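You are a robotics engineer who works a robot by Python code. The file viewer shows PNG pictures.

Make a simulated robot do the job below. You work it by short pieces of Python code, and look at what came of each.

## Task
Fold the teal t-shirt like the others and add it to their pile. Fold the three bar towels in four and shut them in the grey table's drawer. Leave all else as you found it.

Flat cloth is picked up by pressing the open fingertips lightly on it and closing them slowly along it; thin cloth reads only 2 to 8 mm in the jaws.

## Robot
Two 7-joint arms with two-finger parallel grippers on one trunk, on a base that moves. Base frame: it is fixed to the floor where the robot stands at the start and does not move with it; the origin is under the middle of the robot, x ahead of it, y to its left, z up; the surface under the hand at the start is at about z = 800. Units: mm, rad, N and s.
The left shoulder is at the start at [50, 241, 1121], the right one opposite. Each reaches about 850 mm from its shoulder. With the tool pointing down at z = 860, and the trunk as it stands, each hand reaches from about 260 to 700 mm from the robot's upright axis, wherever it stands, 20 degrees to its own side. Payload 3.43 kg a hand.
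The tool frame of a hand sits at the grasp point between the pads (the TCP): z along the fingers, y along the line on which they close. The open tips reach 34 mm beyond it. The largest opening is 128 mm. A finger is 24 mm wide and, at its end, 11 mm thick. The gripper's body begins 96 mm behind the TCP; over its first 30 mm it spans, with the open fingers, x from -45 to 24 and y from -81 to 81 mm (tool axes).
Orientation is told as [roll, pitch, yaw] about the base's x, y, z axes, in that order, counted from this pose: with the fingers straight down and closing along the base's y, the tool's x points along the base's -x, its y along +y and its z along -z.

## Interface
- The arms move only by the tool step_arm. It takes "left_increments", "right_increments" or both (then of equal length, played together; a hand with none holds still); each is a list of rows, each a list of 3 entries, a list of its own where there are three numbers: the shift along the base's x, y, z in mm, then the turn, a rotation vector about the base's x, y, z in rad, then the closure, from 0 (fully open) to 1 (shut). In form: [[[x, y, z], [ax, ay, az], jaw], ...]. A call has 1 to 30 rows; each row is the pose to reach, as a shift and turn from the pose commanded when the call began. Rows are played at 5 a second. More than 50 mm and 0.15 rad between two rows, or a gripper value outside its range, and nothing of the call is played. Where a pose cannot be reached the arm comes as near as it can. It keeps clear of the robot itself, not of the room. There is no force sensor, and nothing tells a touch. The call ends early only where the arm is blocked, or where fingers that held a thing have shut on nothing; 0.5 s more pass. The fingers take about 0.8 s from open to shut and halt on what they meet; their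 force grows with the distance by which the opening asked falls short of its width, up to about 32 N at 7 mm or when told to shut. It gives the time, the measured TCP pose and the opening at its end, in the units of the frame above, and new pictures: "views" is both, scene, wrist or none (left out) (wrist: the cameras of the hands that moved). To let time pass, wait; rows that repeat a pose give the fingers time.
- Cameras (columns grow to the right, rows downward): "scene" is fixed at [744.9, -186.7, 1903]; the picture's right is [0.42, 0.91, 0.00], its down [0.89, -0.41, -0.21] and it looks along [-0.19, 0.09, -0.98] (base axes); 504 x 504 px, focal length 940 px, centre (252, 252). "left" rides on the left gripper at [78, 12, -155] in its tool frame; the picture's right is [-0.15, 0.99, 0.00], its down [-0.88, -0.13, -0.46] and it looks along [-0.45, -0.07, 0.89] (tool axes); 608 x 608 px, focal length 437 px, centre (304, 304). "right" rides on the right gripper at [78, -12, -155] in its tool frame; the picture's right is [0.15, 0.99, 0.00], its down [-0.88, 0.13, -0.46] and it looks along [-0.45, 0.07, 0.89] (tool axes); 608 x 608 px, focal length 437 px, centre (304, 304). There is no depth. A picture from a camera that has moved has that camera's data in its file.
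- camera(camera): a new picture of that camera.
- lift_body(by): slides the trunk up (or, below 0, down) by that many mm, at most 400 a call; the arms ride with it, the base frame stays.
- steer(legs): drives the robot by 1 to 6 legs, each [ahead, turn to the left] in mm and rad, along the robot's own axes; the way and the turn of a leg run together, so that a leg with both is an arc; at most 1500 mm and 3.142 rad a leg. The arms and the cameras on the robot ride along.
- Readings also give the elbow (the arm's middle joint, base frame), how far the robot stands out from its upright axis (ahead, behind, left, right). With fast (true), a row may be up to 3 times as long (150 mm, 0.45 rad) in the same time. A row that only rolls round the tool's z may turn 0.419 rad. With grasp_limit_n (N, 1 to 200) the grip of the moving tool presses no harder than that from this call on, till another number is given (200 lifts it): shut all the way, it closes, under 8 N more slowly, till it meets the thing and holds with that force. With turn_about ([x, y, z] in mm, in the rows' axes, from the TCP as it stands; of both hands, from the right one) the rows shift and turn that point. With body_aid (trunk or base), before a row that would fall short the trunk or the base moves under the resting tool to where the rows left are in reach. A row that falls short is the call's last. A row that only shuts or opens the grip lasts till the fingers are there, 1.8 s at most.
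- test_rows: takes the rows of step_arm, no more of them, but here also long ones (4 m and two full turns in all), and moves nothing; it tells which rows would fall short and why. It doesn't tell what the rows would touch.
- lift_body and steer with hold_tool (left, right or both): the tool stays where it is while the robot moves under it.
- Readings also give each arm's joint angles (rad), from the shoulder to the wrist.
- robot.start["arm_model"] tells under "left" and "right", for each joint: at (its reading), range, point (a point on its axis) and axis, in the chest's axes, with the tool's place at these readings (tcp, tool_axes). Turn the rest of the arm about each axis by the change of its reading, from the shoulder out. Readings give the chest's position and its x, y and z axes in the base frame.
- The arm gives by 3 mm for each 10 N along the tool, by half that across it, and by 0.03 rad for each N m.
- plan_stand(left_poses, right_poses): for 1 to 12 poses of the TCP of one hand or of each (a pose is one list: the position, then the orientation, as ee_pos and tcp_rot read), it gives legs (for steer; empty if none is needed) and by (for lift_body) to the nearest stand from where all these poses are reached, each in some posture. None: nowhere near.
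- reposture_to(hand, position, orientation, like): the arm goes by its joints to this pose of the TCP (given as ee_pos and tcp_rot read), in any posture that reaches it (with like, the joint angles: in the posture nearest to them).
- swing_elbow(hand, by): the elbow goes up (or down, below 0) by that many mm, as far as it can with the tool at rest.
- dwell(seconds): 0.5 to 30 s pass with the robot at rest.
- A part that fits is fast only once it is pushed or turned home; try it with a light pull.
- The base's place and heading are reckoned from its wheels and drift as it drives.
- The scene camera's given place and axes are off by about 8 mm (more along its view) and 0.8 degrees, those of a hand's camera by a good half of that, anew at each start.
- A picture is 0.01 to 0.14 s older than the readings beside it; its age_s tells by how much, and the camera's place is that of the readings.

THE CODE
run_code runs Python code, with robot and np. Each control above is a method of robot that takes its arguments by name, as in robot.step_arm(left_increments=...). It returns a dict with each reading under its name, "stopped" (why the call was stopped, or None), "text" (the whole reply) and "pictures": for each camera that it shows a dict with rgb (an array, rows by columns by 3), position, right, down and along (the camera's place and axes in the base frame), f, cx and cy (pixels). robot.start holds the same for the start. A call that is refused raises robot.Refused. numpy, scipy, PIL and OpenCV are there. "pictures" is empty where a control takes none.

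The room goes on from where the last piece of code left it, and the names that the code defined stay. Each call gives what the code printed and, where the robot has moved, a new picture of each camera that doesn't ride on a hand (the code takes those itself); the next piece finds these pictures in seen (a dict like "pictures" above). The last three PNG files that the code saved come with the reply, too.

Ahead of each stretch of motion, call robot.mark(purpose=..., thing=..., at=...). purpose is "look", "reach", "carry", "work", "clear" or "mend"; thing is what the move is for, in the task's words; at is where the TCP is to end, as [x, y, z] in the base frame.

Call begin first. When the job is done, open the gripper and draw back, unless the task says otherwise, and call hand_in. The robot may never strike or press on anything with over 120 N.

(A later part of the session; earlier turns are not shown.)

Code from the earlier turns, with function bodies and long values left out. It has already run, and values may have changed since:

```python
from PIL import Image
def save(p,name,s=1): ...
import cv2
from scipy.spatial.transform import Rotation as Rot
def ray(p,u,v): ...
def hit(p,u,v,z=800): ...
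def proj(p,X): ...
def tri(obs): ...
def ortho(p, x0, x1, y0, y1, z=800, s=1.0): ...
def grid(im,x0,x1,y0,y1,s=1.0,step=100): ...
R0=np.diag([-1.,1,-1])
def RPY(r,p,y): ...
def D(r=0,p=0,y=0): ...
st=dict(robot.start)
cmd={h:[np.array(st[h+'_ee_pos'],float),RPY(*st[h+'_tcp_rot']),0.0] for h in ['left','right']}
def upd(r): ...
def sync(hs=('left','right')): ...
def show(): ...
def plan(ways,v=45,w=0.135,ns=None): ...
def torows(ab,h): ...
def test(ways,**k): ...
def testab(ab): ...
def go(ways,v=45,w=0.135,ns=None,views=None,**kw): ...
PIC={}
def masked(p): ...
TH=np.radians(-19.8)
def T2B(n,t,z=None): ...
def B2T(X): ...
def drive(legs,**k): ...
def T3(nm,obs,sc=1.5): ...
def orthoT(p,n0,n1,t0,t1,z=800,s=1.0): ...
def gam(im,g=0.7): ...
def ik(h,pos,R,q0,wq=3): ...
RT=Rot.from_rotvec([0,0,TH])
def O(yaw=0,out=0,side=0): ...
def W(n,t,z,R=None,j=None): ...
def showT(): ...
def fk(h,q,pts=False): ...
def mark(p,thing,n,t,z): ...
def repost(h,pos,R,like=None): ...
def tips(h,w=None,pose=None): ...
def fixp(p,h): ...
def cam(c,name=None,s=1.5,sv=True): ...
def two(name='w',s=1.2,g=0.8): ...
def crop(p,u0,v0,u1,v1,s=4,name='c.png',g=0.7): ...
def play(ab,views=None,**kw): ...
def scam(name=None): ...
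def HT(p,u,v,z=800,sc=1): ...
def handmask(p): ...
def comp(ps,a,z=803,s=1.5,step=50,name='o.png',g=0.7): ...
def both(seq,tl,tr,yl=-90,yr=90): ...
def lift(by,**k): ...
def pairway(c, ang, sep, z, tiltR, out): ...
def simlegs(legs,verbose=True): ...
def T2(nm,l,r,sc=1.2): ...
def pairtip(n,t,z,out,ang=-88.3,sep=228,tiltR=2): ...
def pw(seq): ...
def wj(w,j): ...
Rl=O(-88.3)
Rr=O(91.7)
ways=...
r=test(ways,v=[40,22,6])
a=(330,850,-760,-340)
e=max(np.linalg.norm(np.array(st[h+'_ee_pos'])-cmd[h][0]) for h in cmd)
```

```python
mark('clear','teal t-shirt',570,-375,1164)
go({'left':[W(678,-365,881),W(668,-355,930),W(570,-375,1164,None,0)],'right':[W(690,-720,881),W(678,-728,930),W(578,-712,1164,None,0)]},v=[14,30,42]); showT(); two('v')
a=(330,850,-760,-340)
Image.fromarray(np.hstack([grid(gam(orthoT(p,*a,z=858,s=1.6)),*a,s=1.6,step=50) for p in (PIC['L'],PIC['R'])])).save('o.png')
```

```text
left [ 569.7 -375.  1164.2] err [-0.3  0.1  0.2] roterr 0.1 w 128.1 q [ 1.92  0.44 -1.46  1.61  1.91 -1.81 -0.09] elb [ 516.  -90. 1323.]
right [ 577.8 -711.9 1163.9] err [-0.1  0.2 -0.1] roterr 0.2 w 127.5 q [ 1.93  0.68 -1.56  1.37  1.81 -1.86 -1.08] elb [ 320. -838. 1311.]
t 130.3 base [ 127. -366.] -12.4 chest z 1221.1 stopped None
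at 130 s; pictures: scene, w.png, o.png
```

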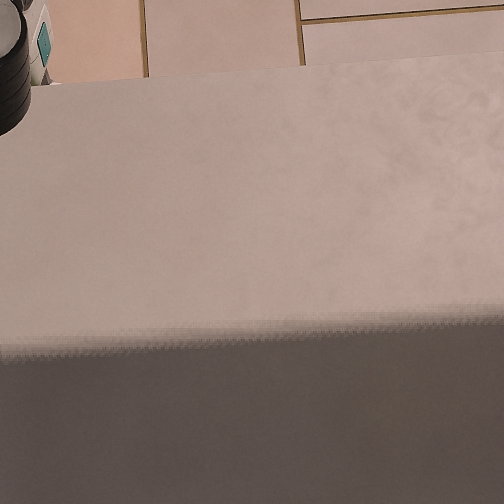

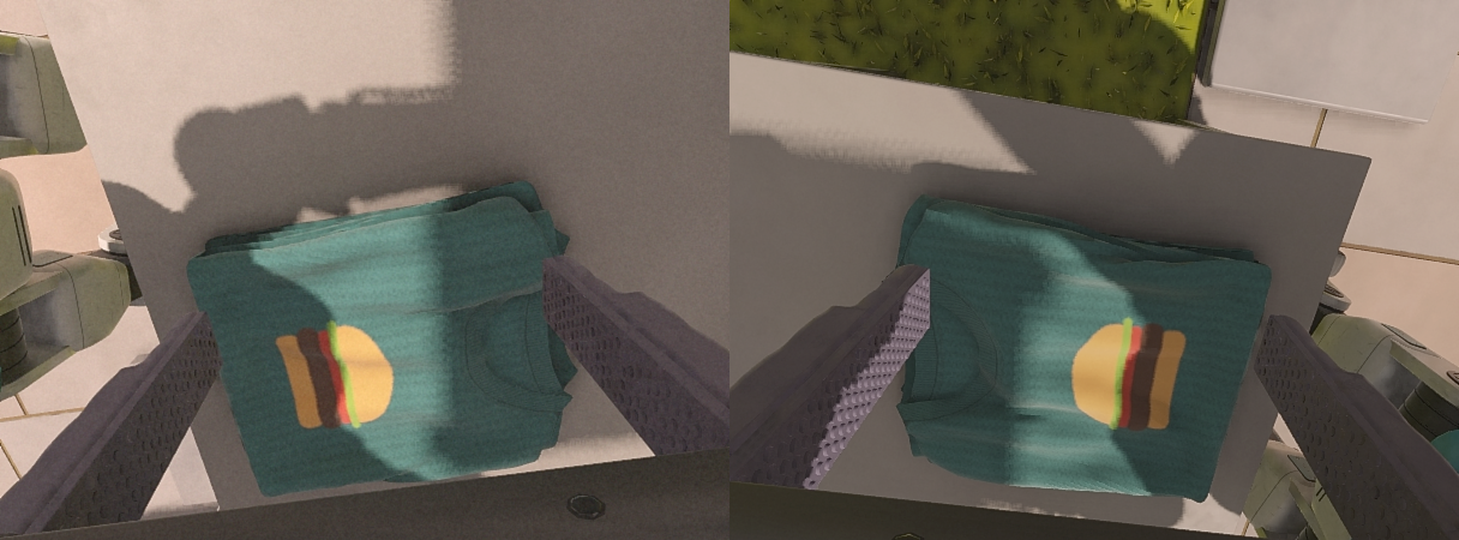

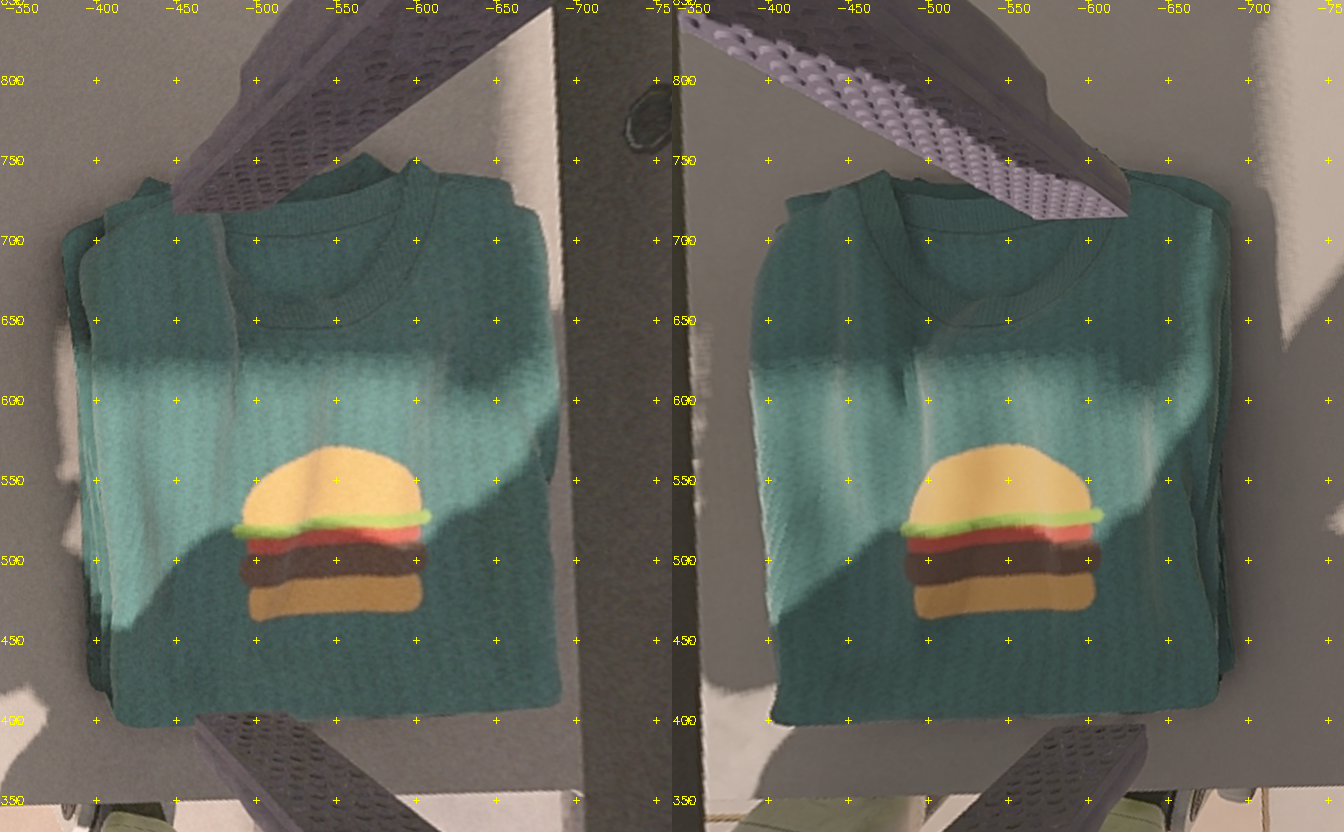

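```python
print('parasol plate',HT(PIC['R'],1215-729.6,88,40,1.2),HT(PIC['R'],1428-729.6,122,40,1.2))
# keep old pictures in table coordinates
def toT(p,th,off):
    c,s=np.cos(th),np.sin(th); M=np.array([[c,s,0],[-s,c,0],[0,0,1]]); q=dict(p)
    q['position']=M@(np.array(p['position'],float)-off)
    for k in('right','down','along'): q[k]=M@np.array(p[k],float)
    return q
TH0=np.radians(-19.8)
PT={k:toT(fixp(PIC[k],'left'),TH0,np.zeros(3)) for k in('l1','l2')}
SC=toT(scam(),TH0,np.zeros(3))
FR={'th':TH0,'off':np.zeros(3)}
def T2B(n,t,z=None):
    c,s=np.cos(FR['th']),np.sin(FR['th']); v=[c*n-s*t+FR['off'][0],s*n+c*t+FR['off'][1]]
    return np.array(v+([z] if z is not None else []))
def B2T(X):
    X=np.array(X,float); c,s=np.cos(FR['th']),np.sin(FR['th']); x=X[...,0]-FR['off'][0]; y=X[...,1]-FR['off'][1]; X[...,0]=c*x+s*y; X[...,1]=-s*x+c*y; return X
def reloc(seen_pt,true_pt,dang_deg):
    """a point that now reads seen_pt is truly true_pt; the table's axes now read turned by dang"""
    global TH,RT
    b=T2B(*seen_pt); FR['th']+=np.radians(dang_deg); FR['off']=np.zeros(3); FR['off'][:2]=b-T2B(*true_pt); TH=FR['th']; RT=Rot.from_rotvec([0,0,TH])
reloc((322.5,-550),(303,-554),1.55); showT()
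def shot(c,name=None):
    p=robot.camera(camera=c)['pictures'][c]
    if c=='scene': q=dict(SC); q['rgb']=p['rgb']
    else: q=toT(fixp(p,c),FR['th'],FR['off'])
    PT[c[0].upper()]=q
    if name: PT[name+c[0].upper()]=q
    return q
def HT(p,u,v,z=800,sc=1): return hit(p,u/sc,v/sc,z).round(1)
def orthoT(p,n0,n1,t0,t1,z=800,s=1.0):
    N,T=np.meshgrid(np.arange(n1,n0,-1/s),np.arange(t1,t0,-1/s),indexing='ij')
    uv,zz=proj(p,np.stack([N,T,np.full_like(N,z)],-1)); uv[zz<=1]=-10
    return cv2.remap(np.asarray(p['rgb']).astype('uint8'),uv[...,0].astype('float32'),uv[...,1].astype('float32'),cv2.INTER_CUBIC)
def two(name='w',s=1.2,g=0.8):
    l=shot('left',name);r=shot('right',name);shot('scene',name)
    im=np.hstack([np.array(l['rgb'])[:450],np.array(r['rgb'])[:450]])
    Image.fromarray(gam(im,g)).resize((int(1216*s),int(450*s)),Image.LANCZOS).save('w.png')
def T2(nm,l,r,sc=1.2):
    X,e=tri([(PT['L'],l[0]/sc,l[1]/sc),(PT['R'],(r[0]-608*sc)/sc,r[1]/sc)]); print(nm,X.round(),e); return X
def TX(nm,*obs):
    X,e=tri([(PT[k] if isinstance(k,str) else k,u,v) for k,u,v in obs]); print(nm,X.round(),e); return X
legs=[[-185,1.68],[575,0],[66,-1.435]]
simlegs(legs);
```

```text
parasol plate [ 337.9 -845.2   40. ] [-145.9 -863.2   40. ]
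left [ 554.8 -385.7 1164.2] err [-0.3  0.1  0.2] roterr 0.1 w 128.1 q [ 1.92  0.44 -1.46  1.61  1.91 -1.81 -0.09] elb [ 509.  -99. 1323.]
right [ 553.8 -722.7 1163.9] err [-0.1  0.2 -0.1] roterr 0.2 w 127.5 q [ 1.93  0.68 -1.56  1.37  1.81 -1.86 -1.08] elb [ 293. -842. 1311.]
t 130.3 base [ 112. -364.] -14.0 chest z 1221.1 stopped None
-23 -456 82.3
54 113 82.3
99 153 0.1
max hip n 268.0
at 130 s; pictures: none, as the robot has not moved
```

```python
legs=[[-160,1.725],[565,0]]
simlegs(legs+[[60,-1.48]])
mark('reach','bar towels',520,500,1164)
r=drive(legs); showT(); two('x')
```

```text
-2 -446 84.9
48 117 84.9
88 154 0.1
max hip n 263.0
left [  31.4  551.6 1164.2] err [0. 0. 0.] roterr 0.0 w 128.1 q [ 1.92  0.44 -1.46  1.61  1.91 -1.81 -0.09] elb [-248.  471. 1323.]
right [ 366.6  591.4 1164. ] err [0. 0. 0.] roterr 0.0 w 127.5 q [ 1.93  0.68 -1.56  1.37  1.81 -1.86 -1.08] elb [ 516.  347. 1311.]
t 138.1 base [ 65. 108.] 83.3 chest z 1221.1 stopped None
at 138 s; pictures: scene, w.png
```

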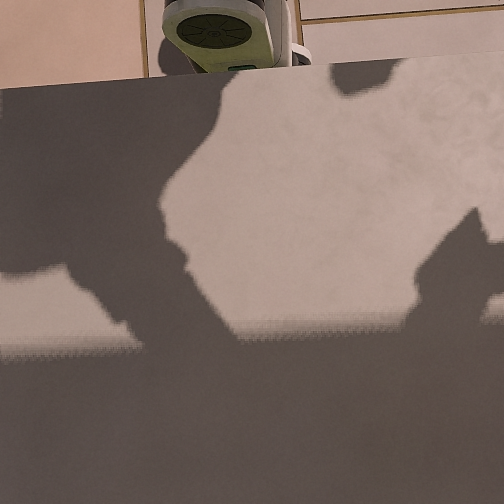

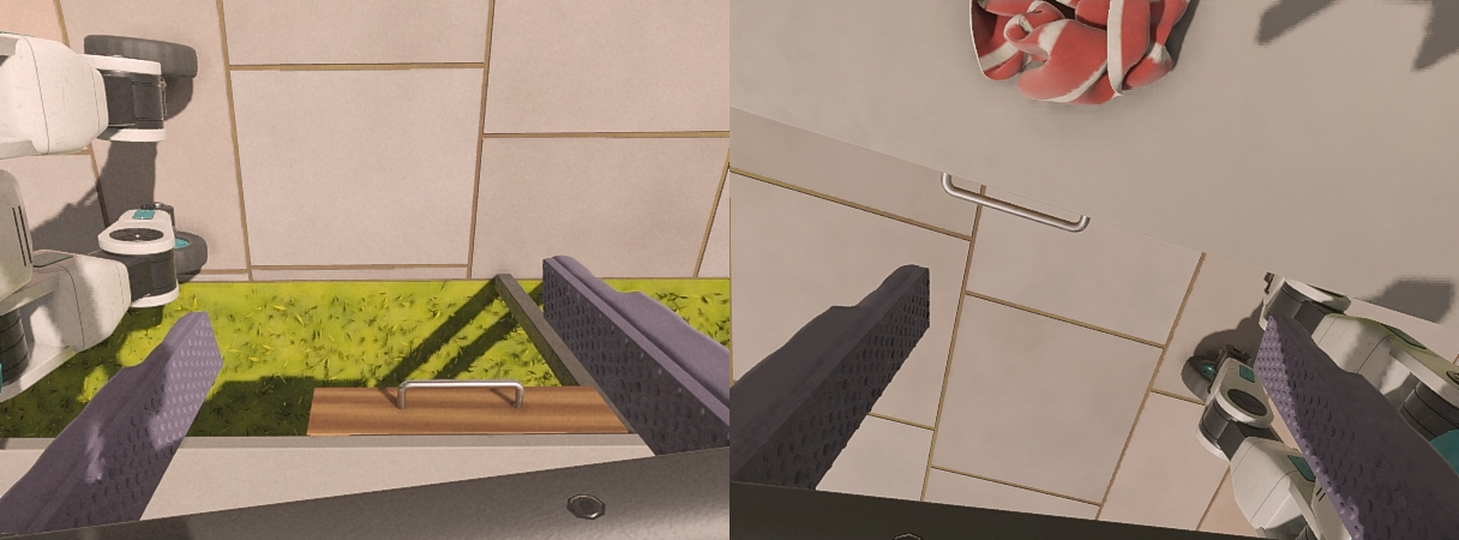

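```python
L,R=PT['L'],PT['R']
T2('bar a',(403,384),(1083,227)); T2('bar b',(521,385),(946,187))
e1=HT(R,730-729.6,107,800,1.2); e2=HT(R,1210-729.6,252,800,1.2); print('edge R',e1,e2)
f1=HT(L,0,452,800,1.2); f2=HT(L,640,444,800,1.2); print('edge L',f1,f2)
def HN(p,u,v,n,sc=1):
    d=ray(p,u/sc,v/sc); o=p['position']; return (o+d*(n-o[0])/d[0]).round()
ne=(e1[0]+e2[0])/2
for nm,uv in [('front bl',(314,388)),('front tl',(307,434)),('front b',(590,386)),('front tr',(628,432)),('edge under',(300,436)),('post a',(401,407)),('post b',(519,407))]: print(nm,HN(L,*uv,ne,1.2),HN(L,*uv,ne+10,1.2))
print('leg foot',HT(L,505,277,0,1.2),'wheel',HT(L,197,58,100,1.2),HT(L,206,250,100,1.2))
```

```text
bar a [306. 588. 702.] [array([-0.8,  0.1]), array([-1.1, -0.2])]
bar b [309. 747. 706.] [array([-0.6,  0. ]), array([-0.9, -0.1])]
edge R [346.3 919.4 800. ] [337.3 461.5 800. ]
edge L [333.6  92.5 800. ] [340.2 871.  800. ]
front bl [342. 461. 645.] [352. 459. 628.]
front tl [342. 463. 763.] [352. 461. 749.]
front b [342. 865. 656.] [352. 873. 639.]
front tr [342. 869. 772.] [352. 877. 758.]
edge under [342. 454. 767.] [352. 452. 753.]
post a [342. 587. 703.] [352. 588. 687.]
post b [342. 748. 709.] [352. 753. 693.]
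leg foot [391.1 897.2   0. ] wheel [-115.2  207.2  100. ] [275.5 160.7 100. ]
at 138 s; pictures: none, as the robot has not moved
```

```python
reloc((340,600),(303,600),-0.8); showT()
for k in('l1',):
    p=PT[k]; d=ray(p,668/1.5,72/1.5); print('handle end in l1',(p['position']+d*(704-p['position'][2])/d[2]).round())
b=st['robot x, y, heading']; legs=[[76,-(b[2]-TH)]]; simlegs(legs)
mark('reach','bar towels',520,150,1164)
r=drive(legs); showT(); two('y')
```

```text
left [  -4.9  547.3 1164.2] err [0. 0. 0.] roterr 0.0 w 128.1 q [ 1.92  0.44 -1.46  1.61  1.91 -1.81 -0.09] elb [-283.  463. 1323.]
right [ 329.7  591.8 1164. ] err [0. 0. 0.] roterr 0.0 w 127.5 q [ 1.93  0.68 -1.56  1.37  1.81 -1.86 -1.08] elb [ 483.  349. 1311.]
t 138.1 base [ 35. 104.] 84.1 chest z 1221.1 stopped None
handle end in l1 [272. 748. 704.]
86 151 0.0
max hip n 250.0
left [ 517.2  258.1 1164.1] err [0. 0. 0.] roterr 0.0 w 128.1 q [ 1.92  0.44 -1.46  1.61  1.91 -1.81 -0.09] elb [ 393.  521. 1323.]
right [ 610.7  -66.3 1164. ] err [0. 0. 0.] roterr 0.0 w 127.5 q [ 1.93  0.68 -1.56  1.37  1.81 -1.86 -1.08] elb [ 394. -253. 1311.]
t 142.4 base [ 83. 154.] 2.5 chest z 1221.1 stopped None
at 142 s; pictures: scene, w.png
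```

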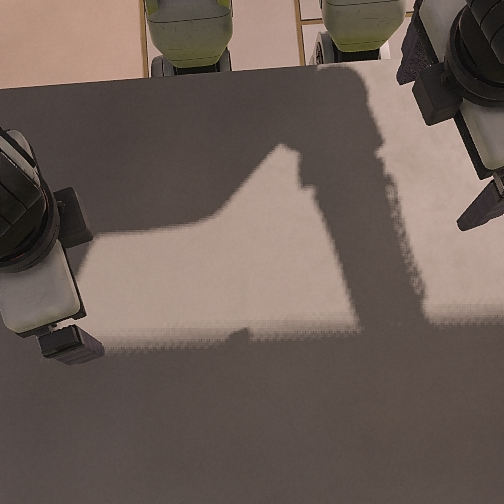

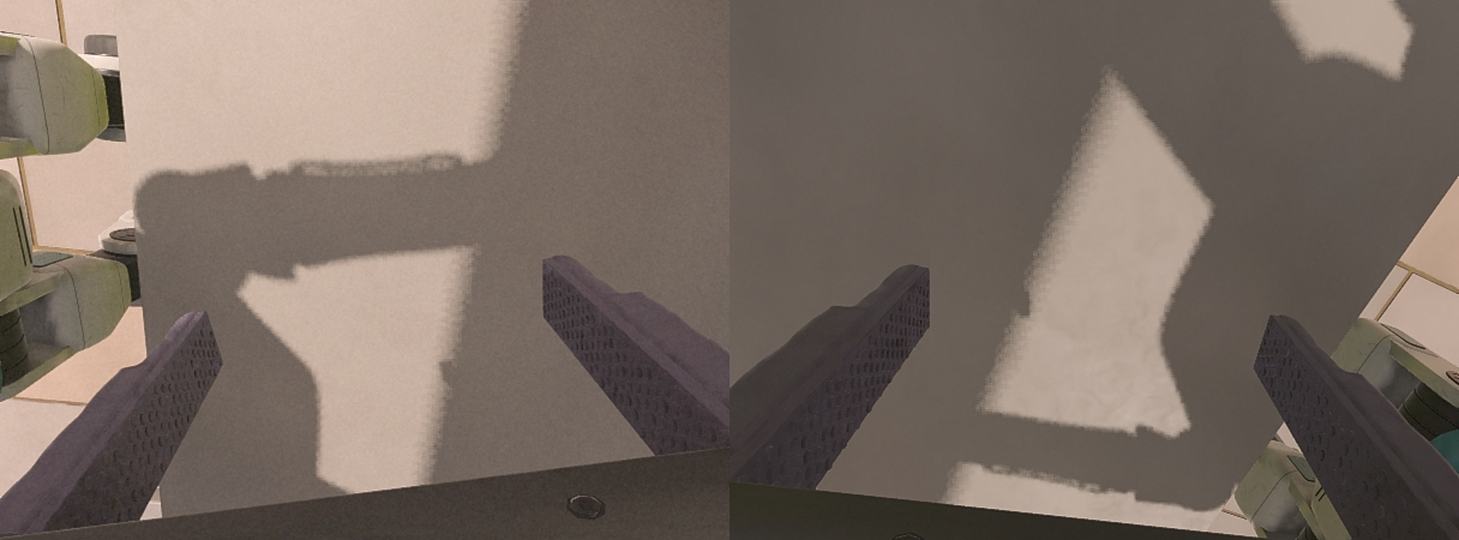

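```python
L,R,S=PT['L'],PT['R'],PT['S']
pts=np.array([HT(L,117,35,800,1.2),HT(L,161,515,800,1.2),HT(R,1459-729.6,176,800,1.2),HT(R,1210-729.6,528,800,1.2)]); print(pts)
print('scene edge',HT(S,0,88),HT(S,300,66))
def tipsT(h): return B2T(np.array(tips(h)))
c=np.polyfit(pts[:,1],pts[:,0],1); print(c,np.degrees(c[0]))
reloc((np.polyval(c,150),150),(303,150),-np.degrees(c[0])); showT()
im=cv2.resize(gam(np.array(S['rgb'])),None,fx=2,fy=2,interpolation=cv2.INTER_CUBIC)
for h in cmd:
    uv=proj(S,tipsT(h))[0]; print(h,uv.round(1))
    for u,v in uv: cv2.circle(im,(int(u*2+1),int(v*2+1)),2,(255,0,0),-1)
Image.fromarray(np.hstack([cv2.resize(im[560:800,0:300],None,fx=2.5,fy=2.5),cv2.resize(im[260:500,708:1008],None,fx=2.5,fy=2.5)])).save('c.png')
```

```text
[[ 289.3  347.7  800. ]
 [ 303.8 -189.5  800. ]
 [ 304.4 -218.   800. ]
 [ 291.6  263.8  800. ]]
scene edge [ 299.3 -201.1  800. ] [302.8 174.4 800. ]
[-2.67904436e-02  2.98641313e+02] -1.5349793495874706
left [ 528.3  252.1 1164.1] err [0. 0. 0.] roterr 0.0 w 128.1 q [ 1.92  0.44 -1.46  1.61  1.91 -1.81 -0.09] elb [ 411.  519. 1323.]
right [ 613.1  -74.7 1164. ] err [0. 0. 0.] roterr 0.0 w 127.5 q [ 1.93  0.68 -1.56  1.37  1.81 -1.86 -1.08] elb [ 391. -255. 1311.]
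t 142.4 base [ 91. 160.] 1.0 chest z 1221.1 stopped None
left [[394.2  86.3]
 [419.6  77.6]
 [450.1 219.9]
 [476.3 210.6]]
right [[ 96.6 343. ]
 [ 68.7 352.9]
 [ 50.8 202.2]
 [ 23.8 211.4]]
at 142 s; pictures: c.png
```

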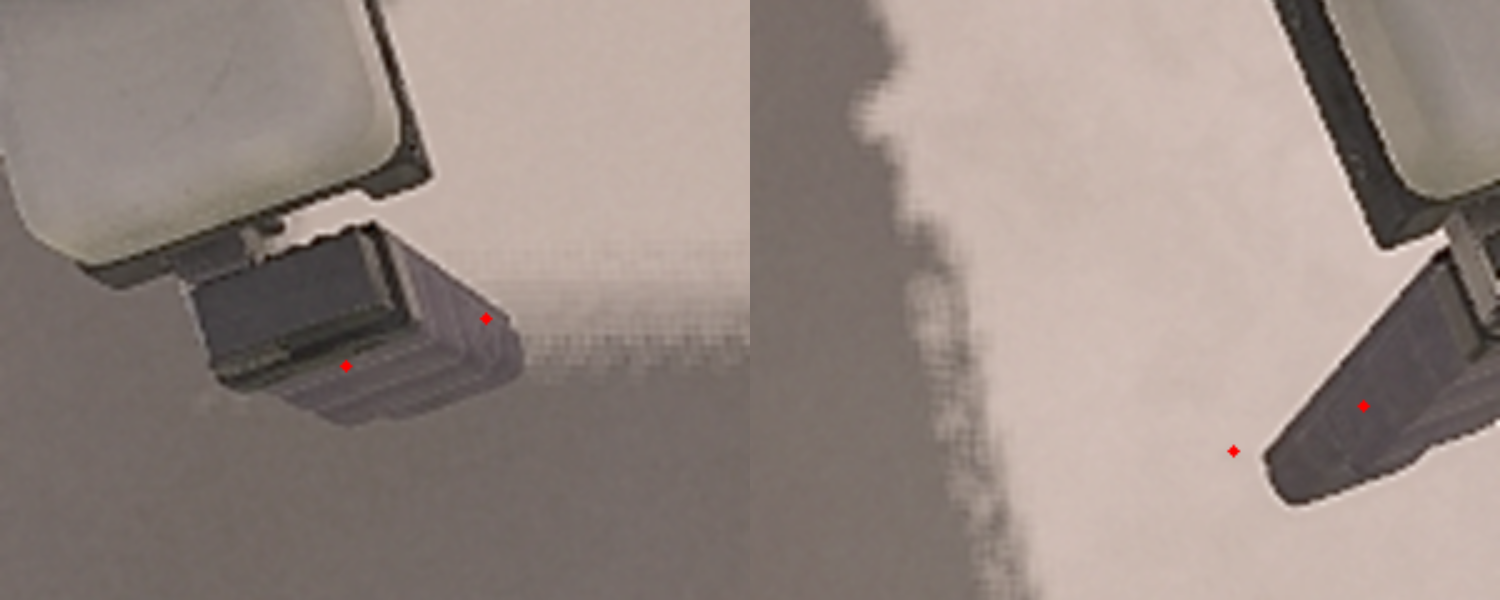

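```python
reloc((500,150),(500,155),0)
mark('reach','red bar towel',490,660,1030)
go({'left':[W(490,660,1030,O(0),0)]}); showT()
def one(h,name,s=1.6,g=0.75):
    p=shot(h,name); crop(p,0,0,608,440,s,'h.png',g); return p
p=one('left','A',2)
```

```text
left [ 490.3  660.6 1029.2] err [ 0.4  0.5 -0.8] roterr 0.2 w 128.1 q [ 1.69  1.44 -1.56  1.7   1.6  -1.69  0.24] elb [ 196.  711. 1228.]
right [ 613.4  -69.7 1163.9] err [ 0.2 -0.1 -0.1] roterr 0.0 w 127.5 q [ 1.93  0.68 -1.56  1.37  1.81 -1.86 -1.08] elb [ 390. -251. 1311.]
t 144.9 base [ 92. 165.] 1.0 chest z 1221.0 stopped None
at 145 s; pictures: scene, h.png
```

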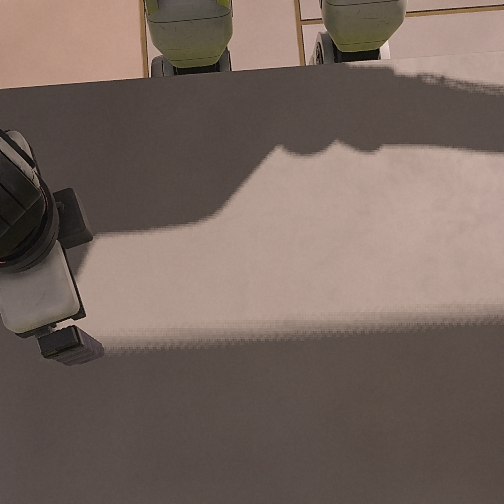

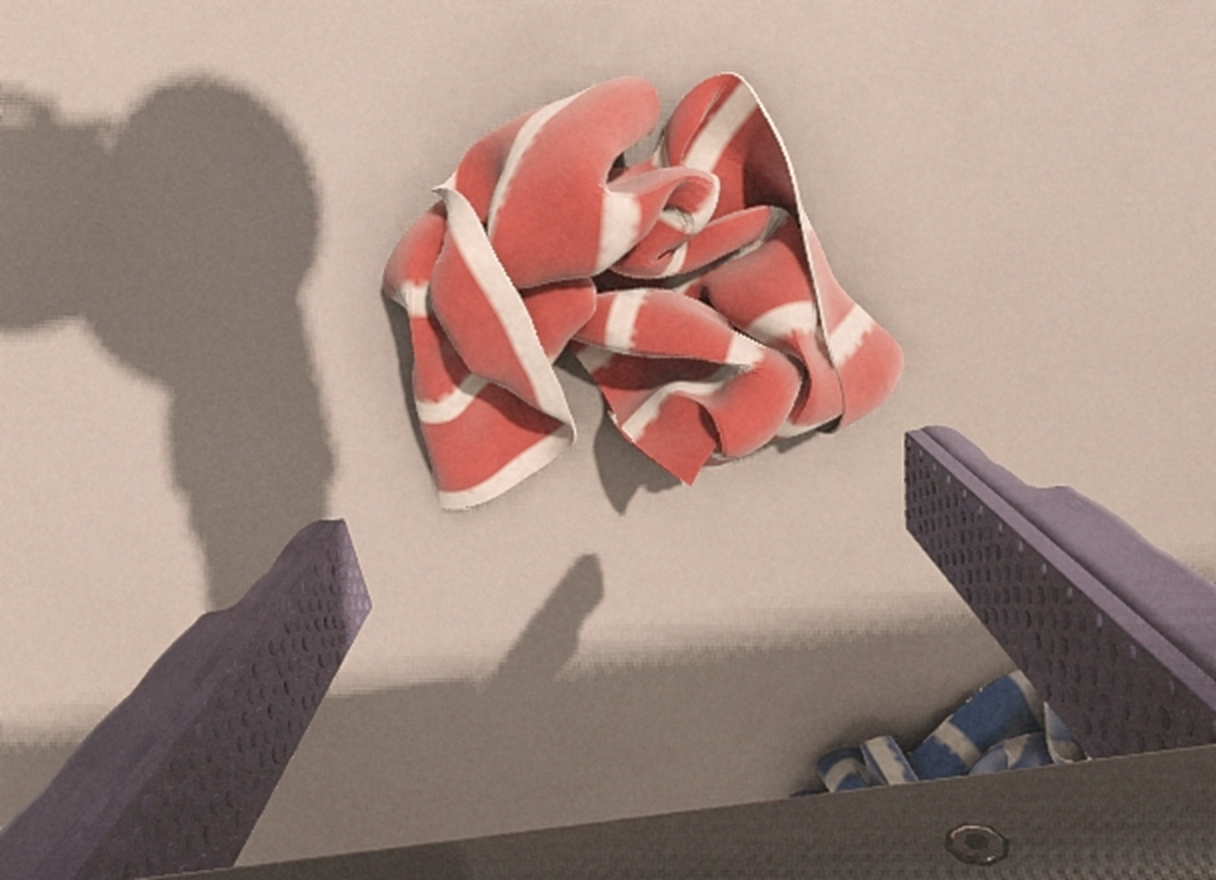

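```python
A=PT['AL']
TX('C2',('AL',441/2,507/2),('l1',387/1.5,224/1.5),('l2',668/1.5,16/1.5))
TX('C1',('AL',692/2,486/2),('l1',479/1.5,295/1.5),('l2',810/1.5,66/1.5))
print(HT(A,441,507,803,2),HT(A,575,440,830,2))
a=(350,600,530,810)
Image.fromarray(grid(gam(orthoT(A,*a,z=810,s=3.5),.8),*a,s=3.5,step=50)).save('o.png')
```

```text
C2 [546. 564. 796.] [array([-1.7, -1.9]), array([ 0.4, -1.9]), array([-0.1,  4.8])]
C1 [531. 680. 854.] [array([-3.5, -3.5]), array([ 1.5, -1.6]), array([-1.7,  6.1])]
[545.7 567.6 803. ] [515.5 637.1 830. ]
at 145 s; pictures: o.png
```

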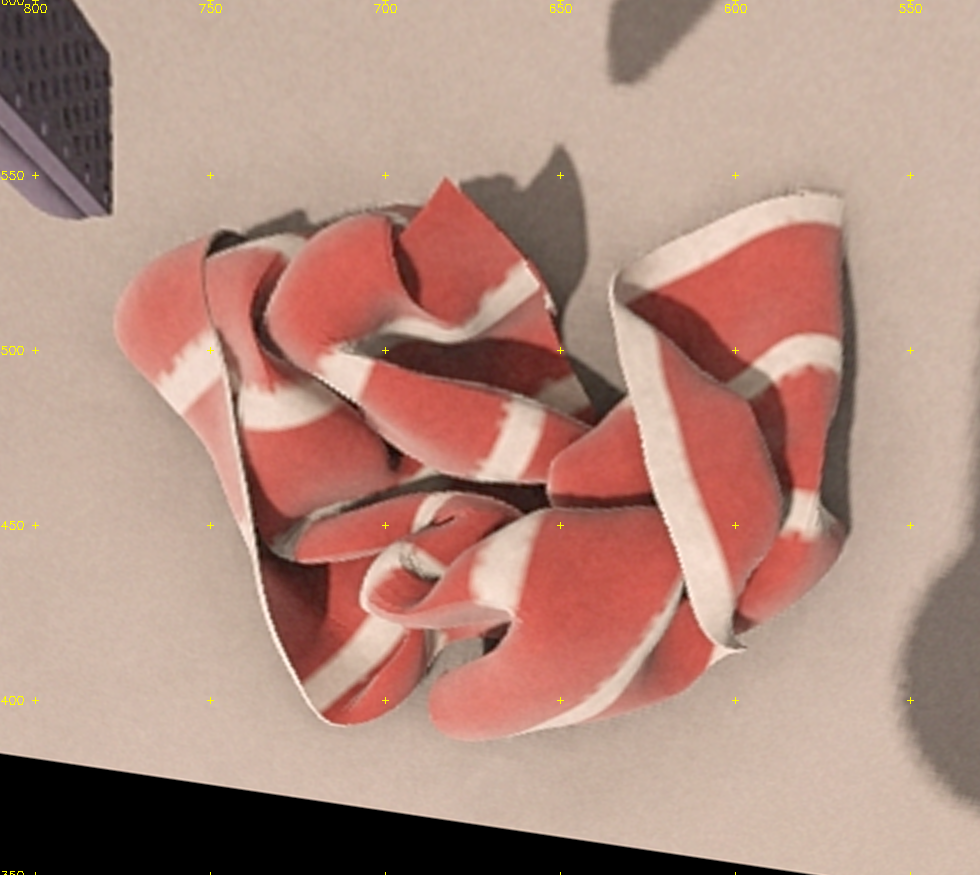

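```python
def J(w): return 1-w/128.
mark('reach','red bar towel',527,586,834)
go({'left':[W(527,586,880,O(-45),J(38)),W(527,586,848),W(527,586,833.5)]},v=[35,20,7]); showT(); one('left','B',1.2)
mark('work','red bar towel',527,586,834)
go({'left':[W(527,586,834,None,1),(None,None,None)]},ns=[4,1]); showT(); one('left','C',1.5);
```

```text
left [527.5 585.6 836.5] err [ 0.4 -0.5  3. ] roterr 0.1 w 37.6 q [ 1.43  1.18 -1.86  1.62  1.49 -1.16 -0.33] elb [ 272.  687. 1194.]
right [ 612.9  -69.9 1163.9] err [-0.3 -0.1 -0.1] roterr 0.0 w 127.5 q [ 1.93  0.67 -1.56  1.37  1.81 -1.86 -1.08] elb [ 391. -250. 1310.]
t 147.6 base [ 91. 165.] 1.0 chest z 1219.3 stopped None
left [528.3 585.8 836.7] err [ 1.2 -0.6  2.7] roterr 0.5 w 2.9 q [ 1.43  1.18 -1.86  1.62  1.48 -1.15 -0.33] elb [ 272.  687. 1194.]
right [ 612.9  -69.9 1164.1] err [-0.3 -0.1  0.1] roterr 0.0 w 127.5 q [ 1.93  0.67 -1.56  1.37  1.81 -1.86 -1.08] elb [ 391. -250. 1310.]
t 154.2 base [ 91. 165.] 1.0 chest z 1219.3 stopped None
at 154 s; pictures: scene, h.png
```

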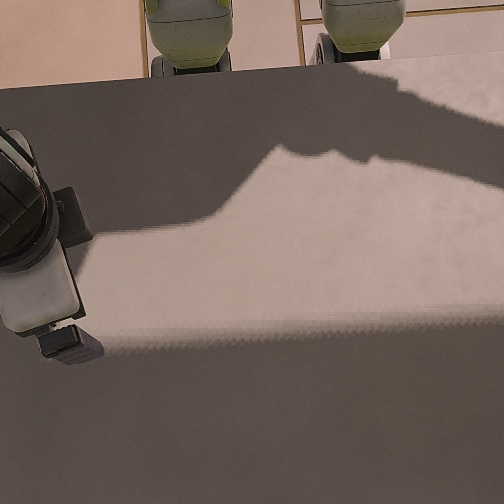

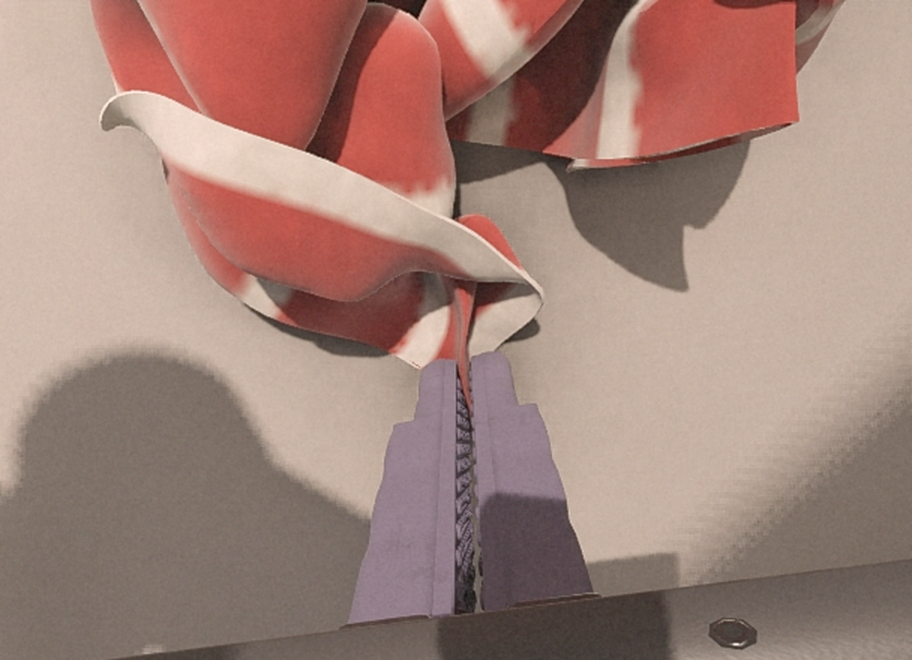

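```python
ways={'left':[W(520,595,900,O(-45)),W(500,600,1150,O(-25,20)),W(520,480,1380,O(0,45)),W(560,260,1420,O(0,50))],
      'right':[(None,None,None),(None,None,None),W(520,-170,1130,O(95,0,25)),W(520,-170,1100,O(95,0,45))]}
r=test(ways,v=[22,35,40,35])
if 'every row' in r['text']:
    mark('work','red bar towel',560,260,1420)
    go(ways,v=[22,35,40,35]); showT(); two('D')
```

```text
26 rows: every row is in reach
left [ 560.2  260.7 1420. ] err [0.4 0.6 0. ] roterr 0.2 w 2.5 q [ 2.36  0.44 -1.32  1.63  1.52 -1.78  1.16] elb [ 339.  523. 1430.]
right [ 520.3 -169.7 1100. ] err [0.4 0.2 0. ] roterr 0.1 w 127.5 q [ 1.6   1.41 -1.46  1.59  2.35 -1.53 -1.42] elb [ 226. -377. 1225.]
t 160.0 base [ 91. 165.] 1.0 chest z 1220.6 stopped None
at 161 s; pictures: scene, w.png
```

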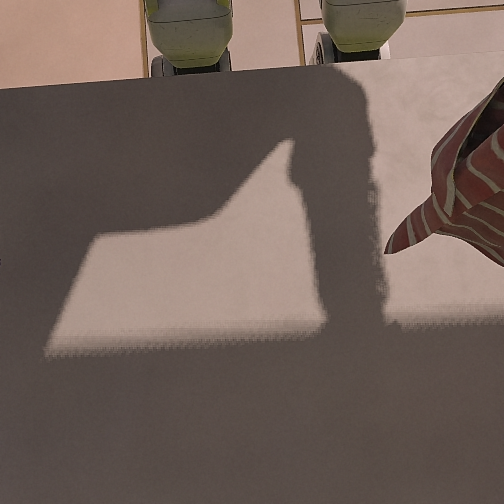

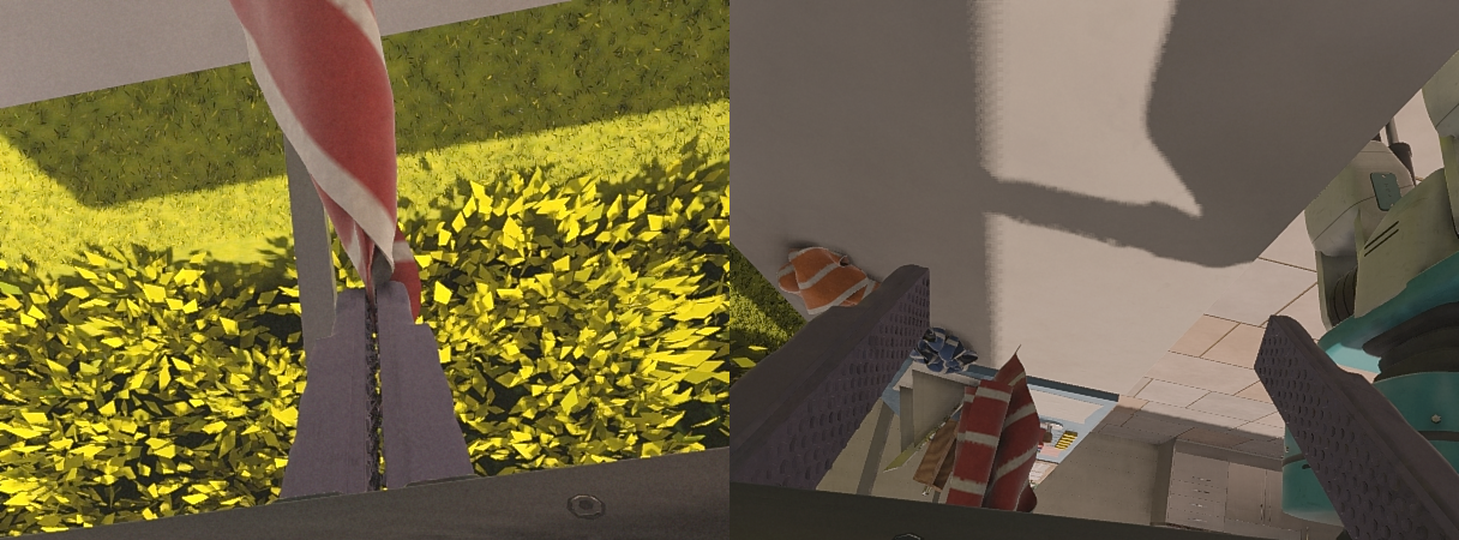

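```python
TX('lowest',('R',(1020-729.6)/1.2,346/1.2),('S',386,253))
ways={'right':[W(560,-150,1230,O(90,0,68))]}
r=test(ways)
if 'every row' in r['text']:
    mark('reach','red bar towel',560,-150,1230)
    go(ways,v=35); showT(); p=shot('right','E'); shot('scene','E')
    def up(p,u0,v0,u1,v1,s,name='c.png',g=0.6):
        im=crop(p,u0,v0,u1,v1,s,None,g); Image.fromarray(im).save(name)
    up(p,0,0,608,440,2)
```

```text
lowest [573. 228. 963.] [array([-7. , -3.4]), array([  0.3, -10.2])]
4 rows: every row is in reach
left [ 560.4  260.4 1419.6] err [ 0.6  0.3 -0.4] roterr 0.2 w 2.5 q [ 2.36  0.44 -1.32  1.63  1.52 -1.78  1.16] elb [ 340.  523. 1430.]
right [ 560.5 -149.  1230.5] err [0.7 0.8 0.5] roterr 0.3 w 127.5 q [ 1.69  1.24 -1.4   1.28  2.71 -1.64 -1.29] elb [ 272. -361. 1238.]
t 164.0 base [ 91. 165.] 1.0 chest z 1220.8 stopped None
at 164 s; pictures: scene, c.png
```

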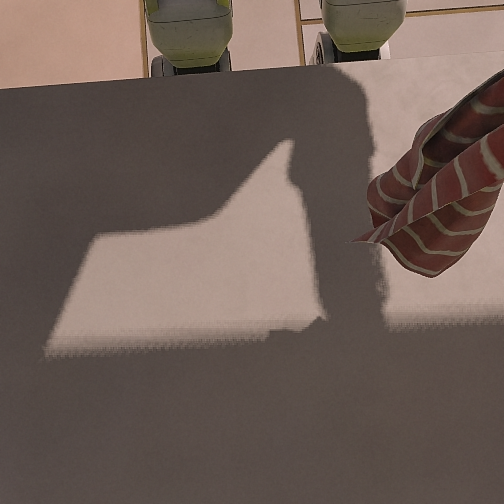

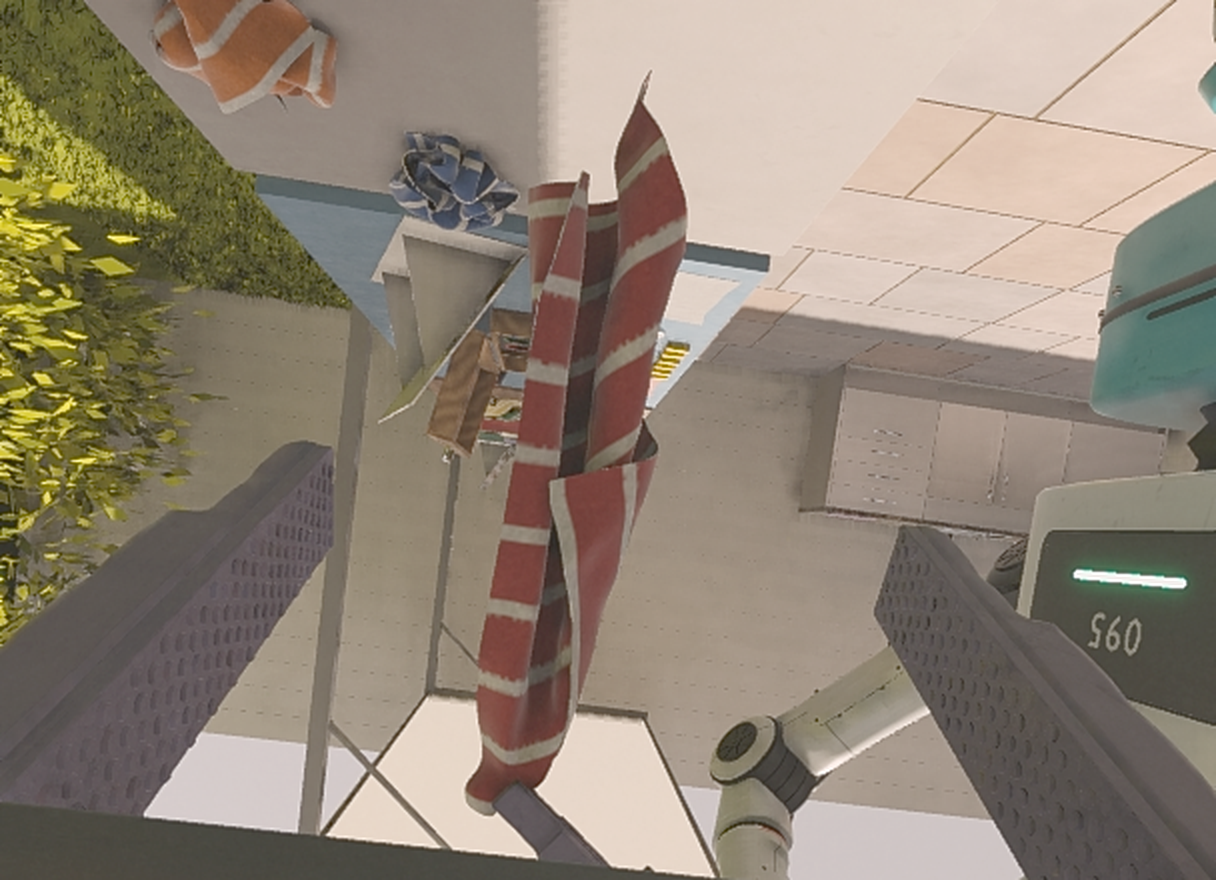

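```python
upd(robot.dwell(seconds=2))
p=shot('right','F'); s=shot('scene','F')
def zoom(p,u0,v0,u1,v1,s,g=0.6,step=20):
    im=crop(p,u0,v0,u1,v1,s,None,g).copy()
    for u in range(int(np.ceil(u0/step)*step),u1,step):
        x=int((u-u0+.5)*s); cv2.line(im,(x,0),(x,6),(255,255,0),1); cv2.putText(im,str(u),(x-12,18),0,0.4,(0,255,255),1)
        for v in range(int(np.ceil(v0/step)*step),v1,step): cv2.circle(im,(x,int((v-v0+.5)*s)),1,(0,255,255),-1)
    for v in range(int(np.ceil(v0/step)*step),v1,step):
        y=int((v-v0+.5)*s); cv2.putText(im,str(v),(0,y+4),0,0.4,(0,255,255),1)
    return im
def side(ims,name='c.png'):
    H=max(i.shape[0] for i in ims); Image.fromarray(np.hstack([np.pad(i,((0,H-i.shape[0]),(0,4),(0,0))) for i in ims])).save(name)
side([zoom(p,200,20,380,420,2.5),zoom(s,330,60,504,300,4)])
print(np.abs(p['rgb'].astype(int)-PT['ER']['rgb']).mean())
```

```text
16.494669934499075
at 168 s; pictures: scene, c.png
```

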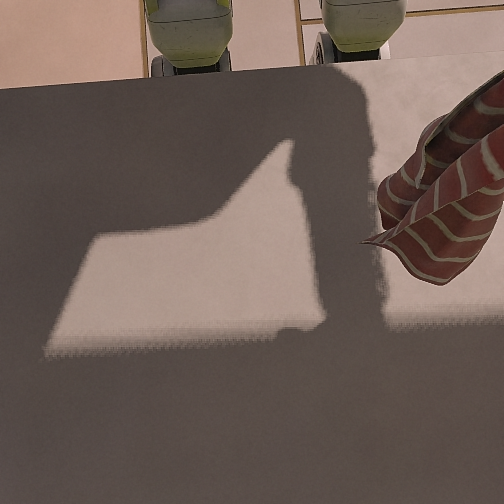

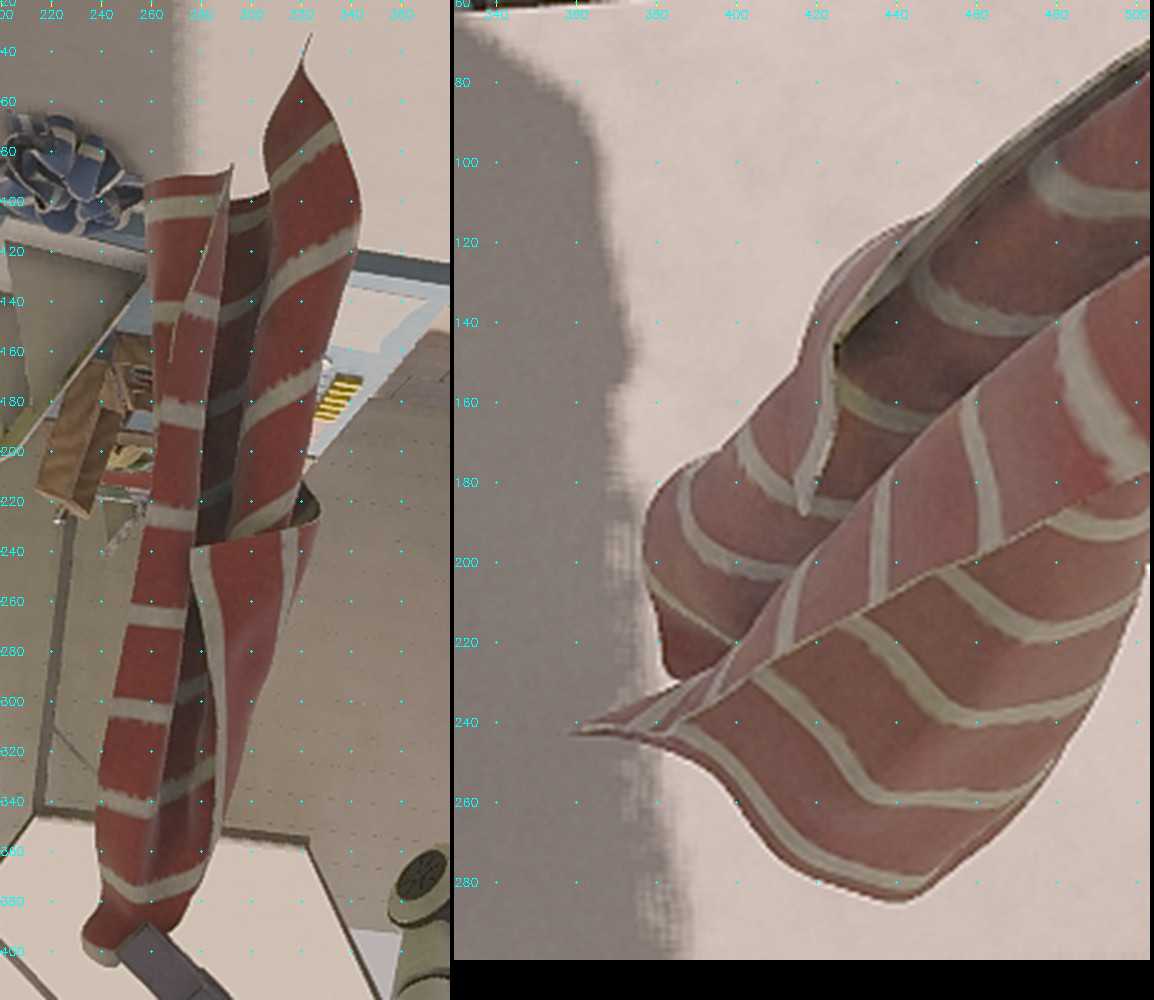

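```python
def tipT(h):
    p=np.array(st[h+'_ee_pos']); R=RPY(*st[h+'_tcp_rot']).as_matrix()@R0; return B2T(p+R@np.array([0,0,34.]))
Dc=TX('D',('R',292.5,85.5),('S',359.5,242.5)); Bc=TX('B',('R',276.5,238.5),('S',417.5,188.5))
A_=tipT('left'); print(A_.round(),np.linalg.norm(Dc-A_),np.linalg.norm(Bc-A_))
TX('B flap stripe',('R',315,232),('S',421,150))
TX('D bottom bulge',('R',258,91),('S',440,285))
TX('D edge stripe3',('R',281,186),('S',422,216))
print(PT['R']['position'])
```

```text
D [ 583.  194. 1017.] [array([1.2, 0.5]), array([-0. ,  1.5])]
B [ 580.  221. 1188.] [array([0.3, 0.1]), array([0. , 0.5])]
[ 586.  260. 1398.] 387.0724132894399 213.46882118957782
B flap stripe [ 538.  231. 1171.] [array([-3.3, -1.6]), array([-0.6, -5.6])]
D bottom bulge [ 628.  269. 1001.] [array([0.8, 0.3]), array([-0.1,  1.1])]
D edge stripe3 [ 585.  236. 1122.] [array([-1. , -0.4]), array([-0. , -1.5])]
[ 573.08548896 -323.18607353 1216.64877002]
at 168 s; pictures: none, as the robot has not moved
```

```python
def WT(n,t,z,R,j=None,back=0):
    """waypoint given by the fingertip position (table frame), optionally backed off along the tool"""
    zt=(R.as_matrix()@R0)[:,2]; return (T2B(n,t,z)-zt*(34+back),R,j)
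Rg=O(90,0,68)
ways={'right':[WT(588,225,1020,Rg,J(56),70),WT(588,225,1020,Rg,J(56),0)]}
r=test(ways)
if 'every row' in r['text']:
    mark('reach','red bar towel',588,193,1033)
    go({'right':ways['right'][:1]},v=35); showT(); p=shot('right','G'); s=shot('scene','G')
    side([zoom(p,180,60,440,400,2.5),zoom(s,280,120,504,320,3)])
    print(proj(p,Dc)[0], proj(p,[588,225,1020])[0])
```

```text
10 rows: every row is in reach
left [ 560.5  260.4 1419.3] err [ 0.6  0.2 -0.7] roterr 0.2 w 2.5 q [ 2.36  0.44 -1.32  1.63  1.52 -1.77  1.17] elb [ 340.  523. 1430.]
right [ 588.3  128.6 1058.4] err [ 0.3 -0.  -0.6] roterr 0.3 w 56.1 q [ 1.34  0.85 -1.48  1.64  2.52 -0.8  -1.29] elb [ 368. -292. 1172.]
t 170.9 base [ 91. 165.] 1.0 chest z 1221.0 stopped None
[319.43770079 214.71864113] [306.36162598 224.66356818]
at 171 s; pictures: scene, c.png
```

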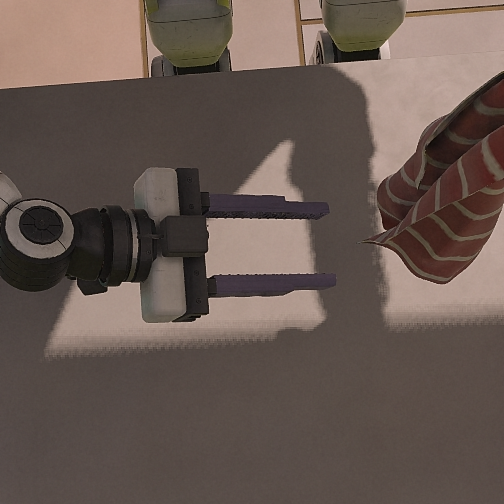

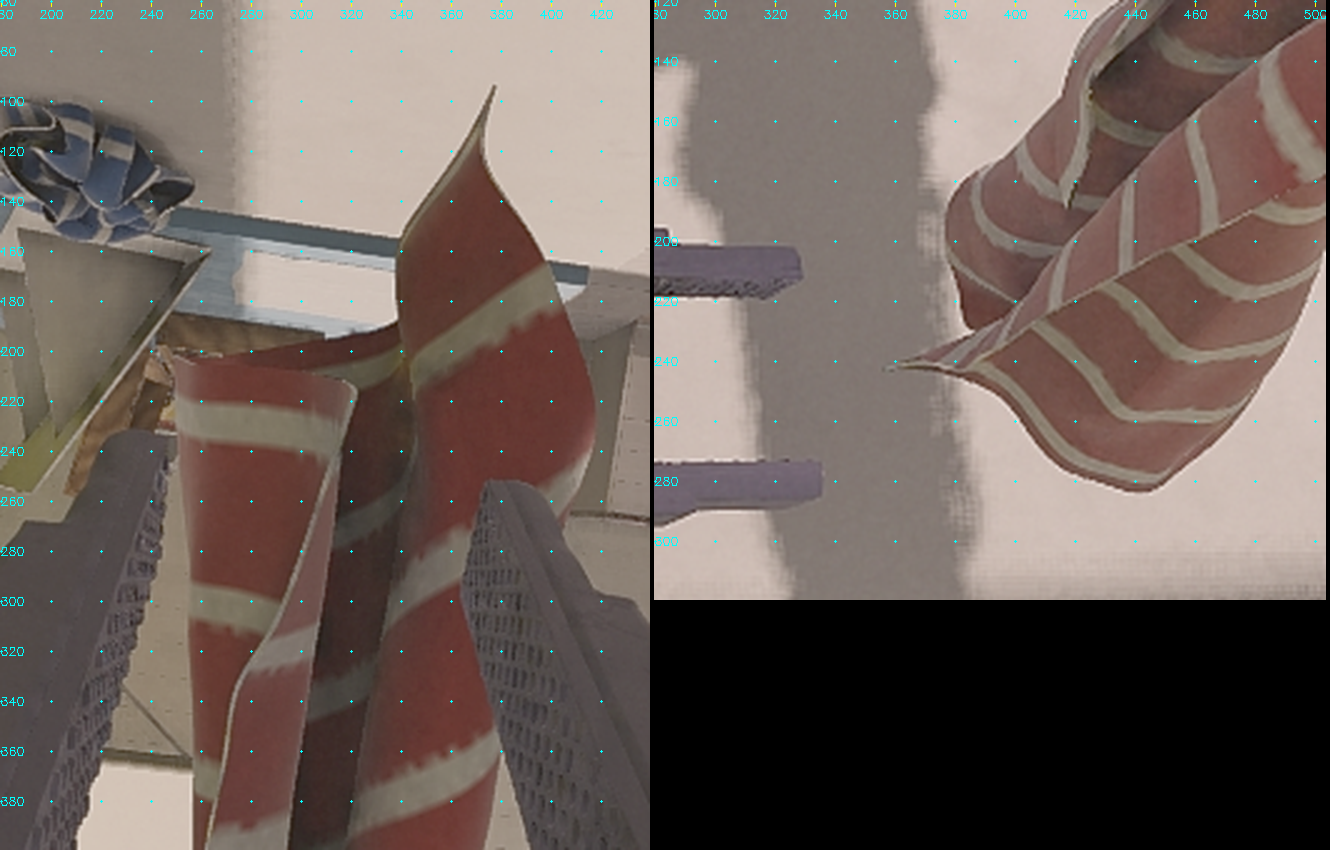

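```python
showT()
mark('reach','red bar towel',588,193,1033)
go({'right':[WT(588,225,1021,Rg,J(50),0),(None,None,J(25)),(None,None,1)]},v=16,ns=[0,1,1]); showT(); p=shot('right','H'); s=shot('scene','H')
side([zoom(p,180,60,440,400,2.5),zoom(s,280,120,504,320,3)])
```

```text
left [ 560.5  260.4 1419.3] err [ 0.6  0.2 -0.7] roterr 0.2 w 2.5 q [ 2.36  0.44 -1.32  1.63  1.52 -1.77  1.17] elb [ 340.  523. 1430.]
right [ 588.3  128.6 1058.4] err [ 0.3 -0.  -0.6] roterr 0.3 w 56.1 q [ 1.34  0.85 -1.48  1.64  2.52 -0.8  -1.29] elb [ 368. -292. 1172.]
t 170.9 base [ 91. 165.] 1.0 chest z 1221.0 stopped None
left [ 560.4  260.3 1419.7] err [ 0.5  0.2 -0.3] roterr 0.2 w 2.5 q [ 2.36  0.44 -1.32  1.63  1.51 -1.77  1.17] elb [ 340.  524. 1430.]
right [ 588.2  193.5 1033.6] err [ 0.2 -0.  -0.1] roterr 0.2 w 2.1 q [ 1.32  0.69 -1.53  1.61  2.46 -0.66 -1.25] elb [ 397. -254. 1160.]
t 173.4 base [ 91. 165.] 1.0 chest z 1221.7 stopped None
at 174 s; pictures: scene, c.png
```

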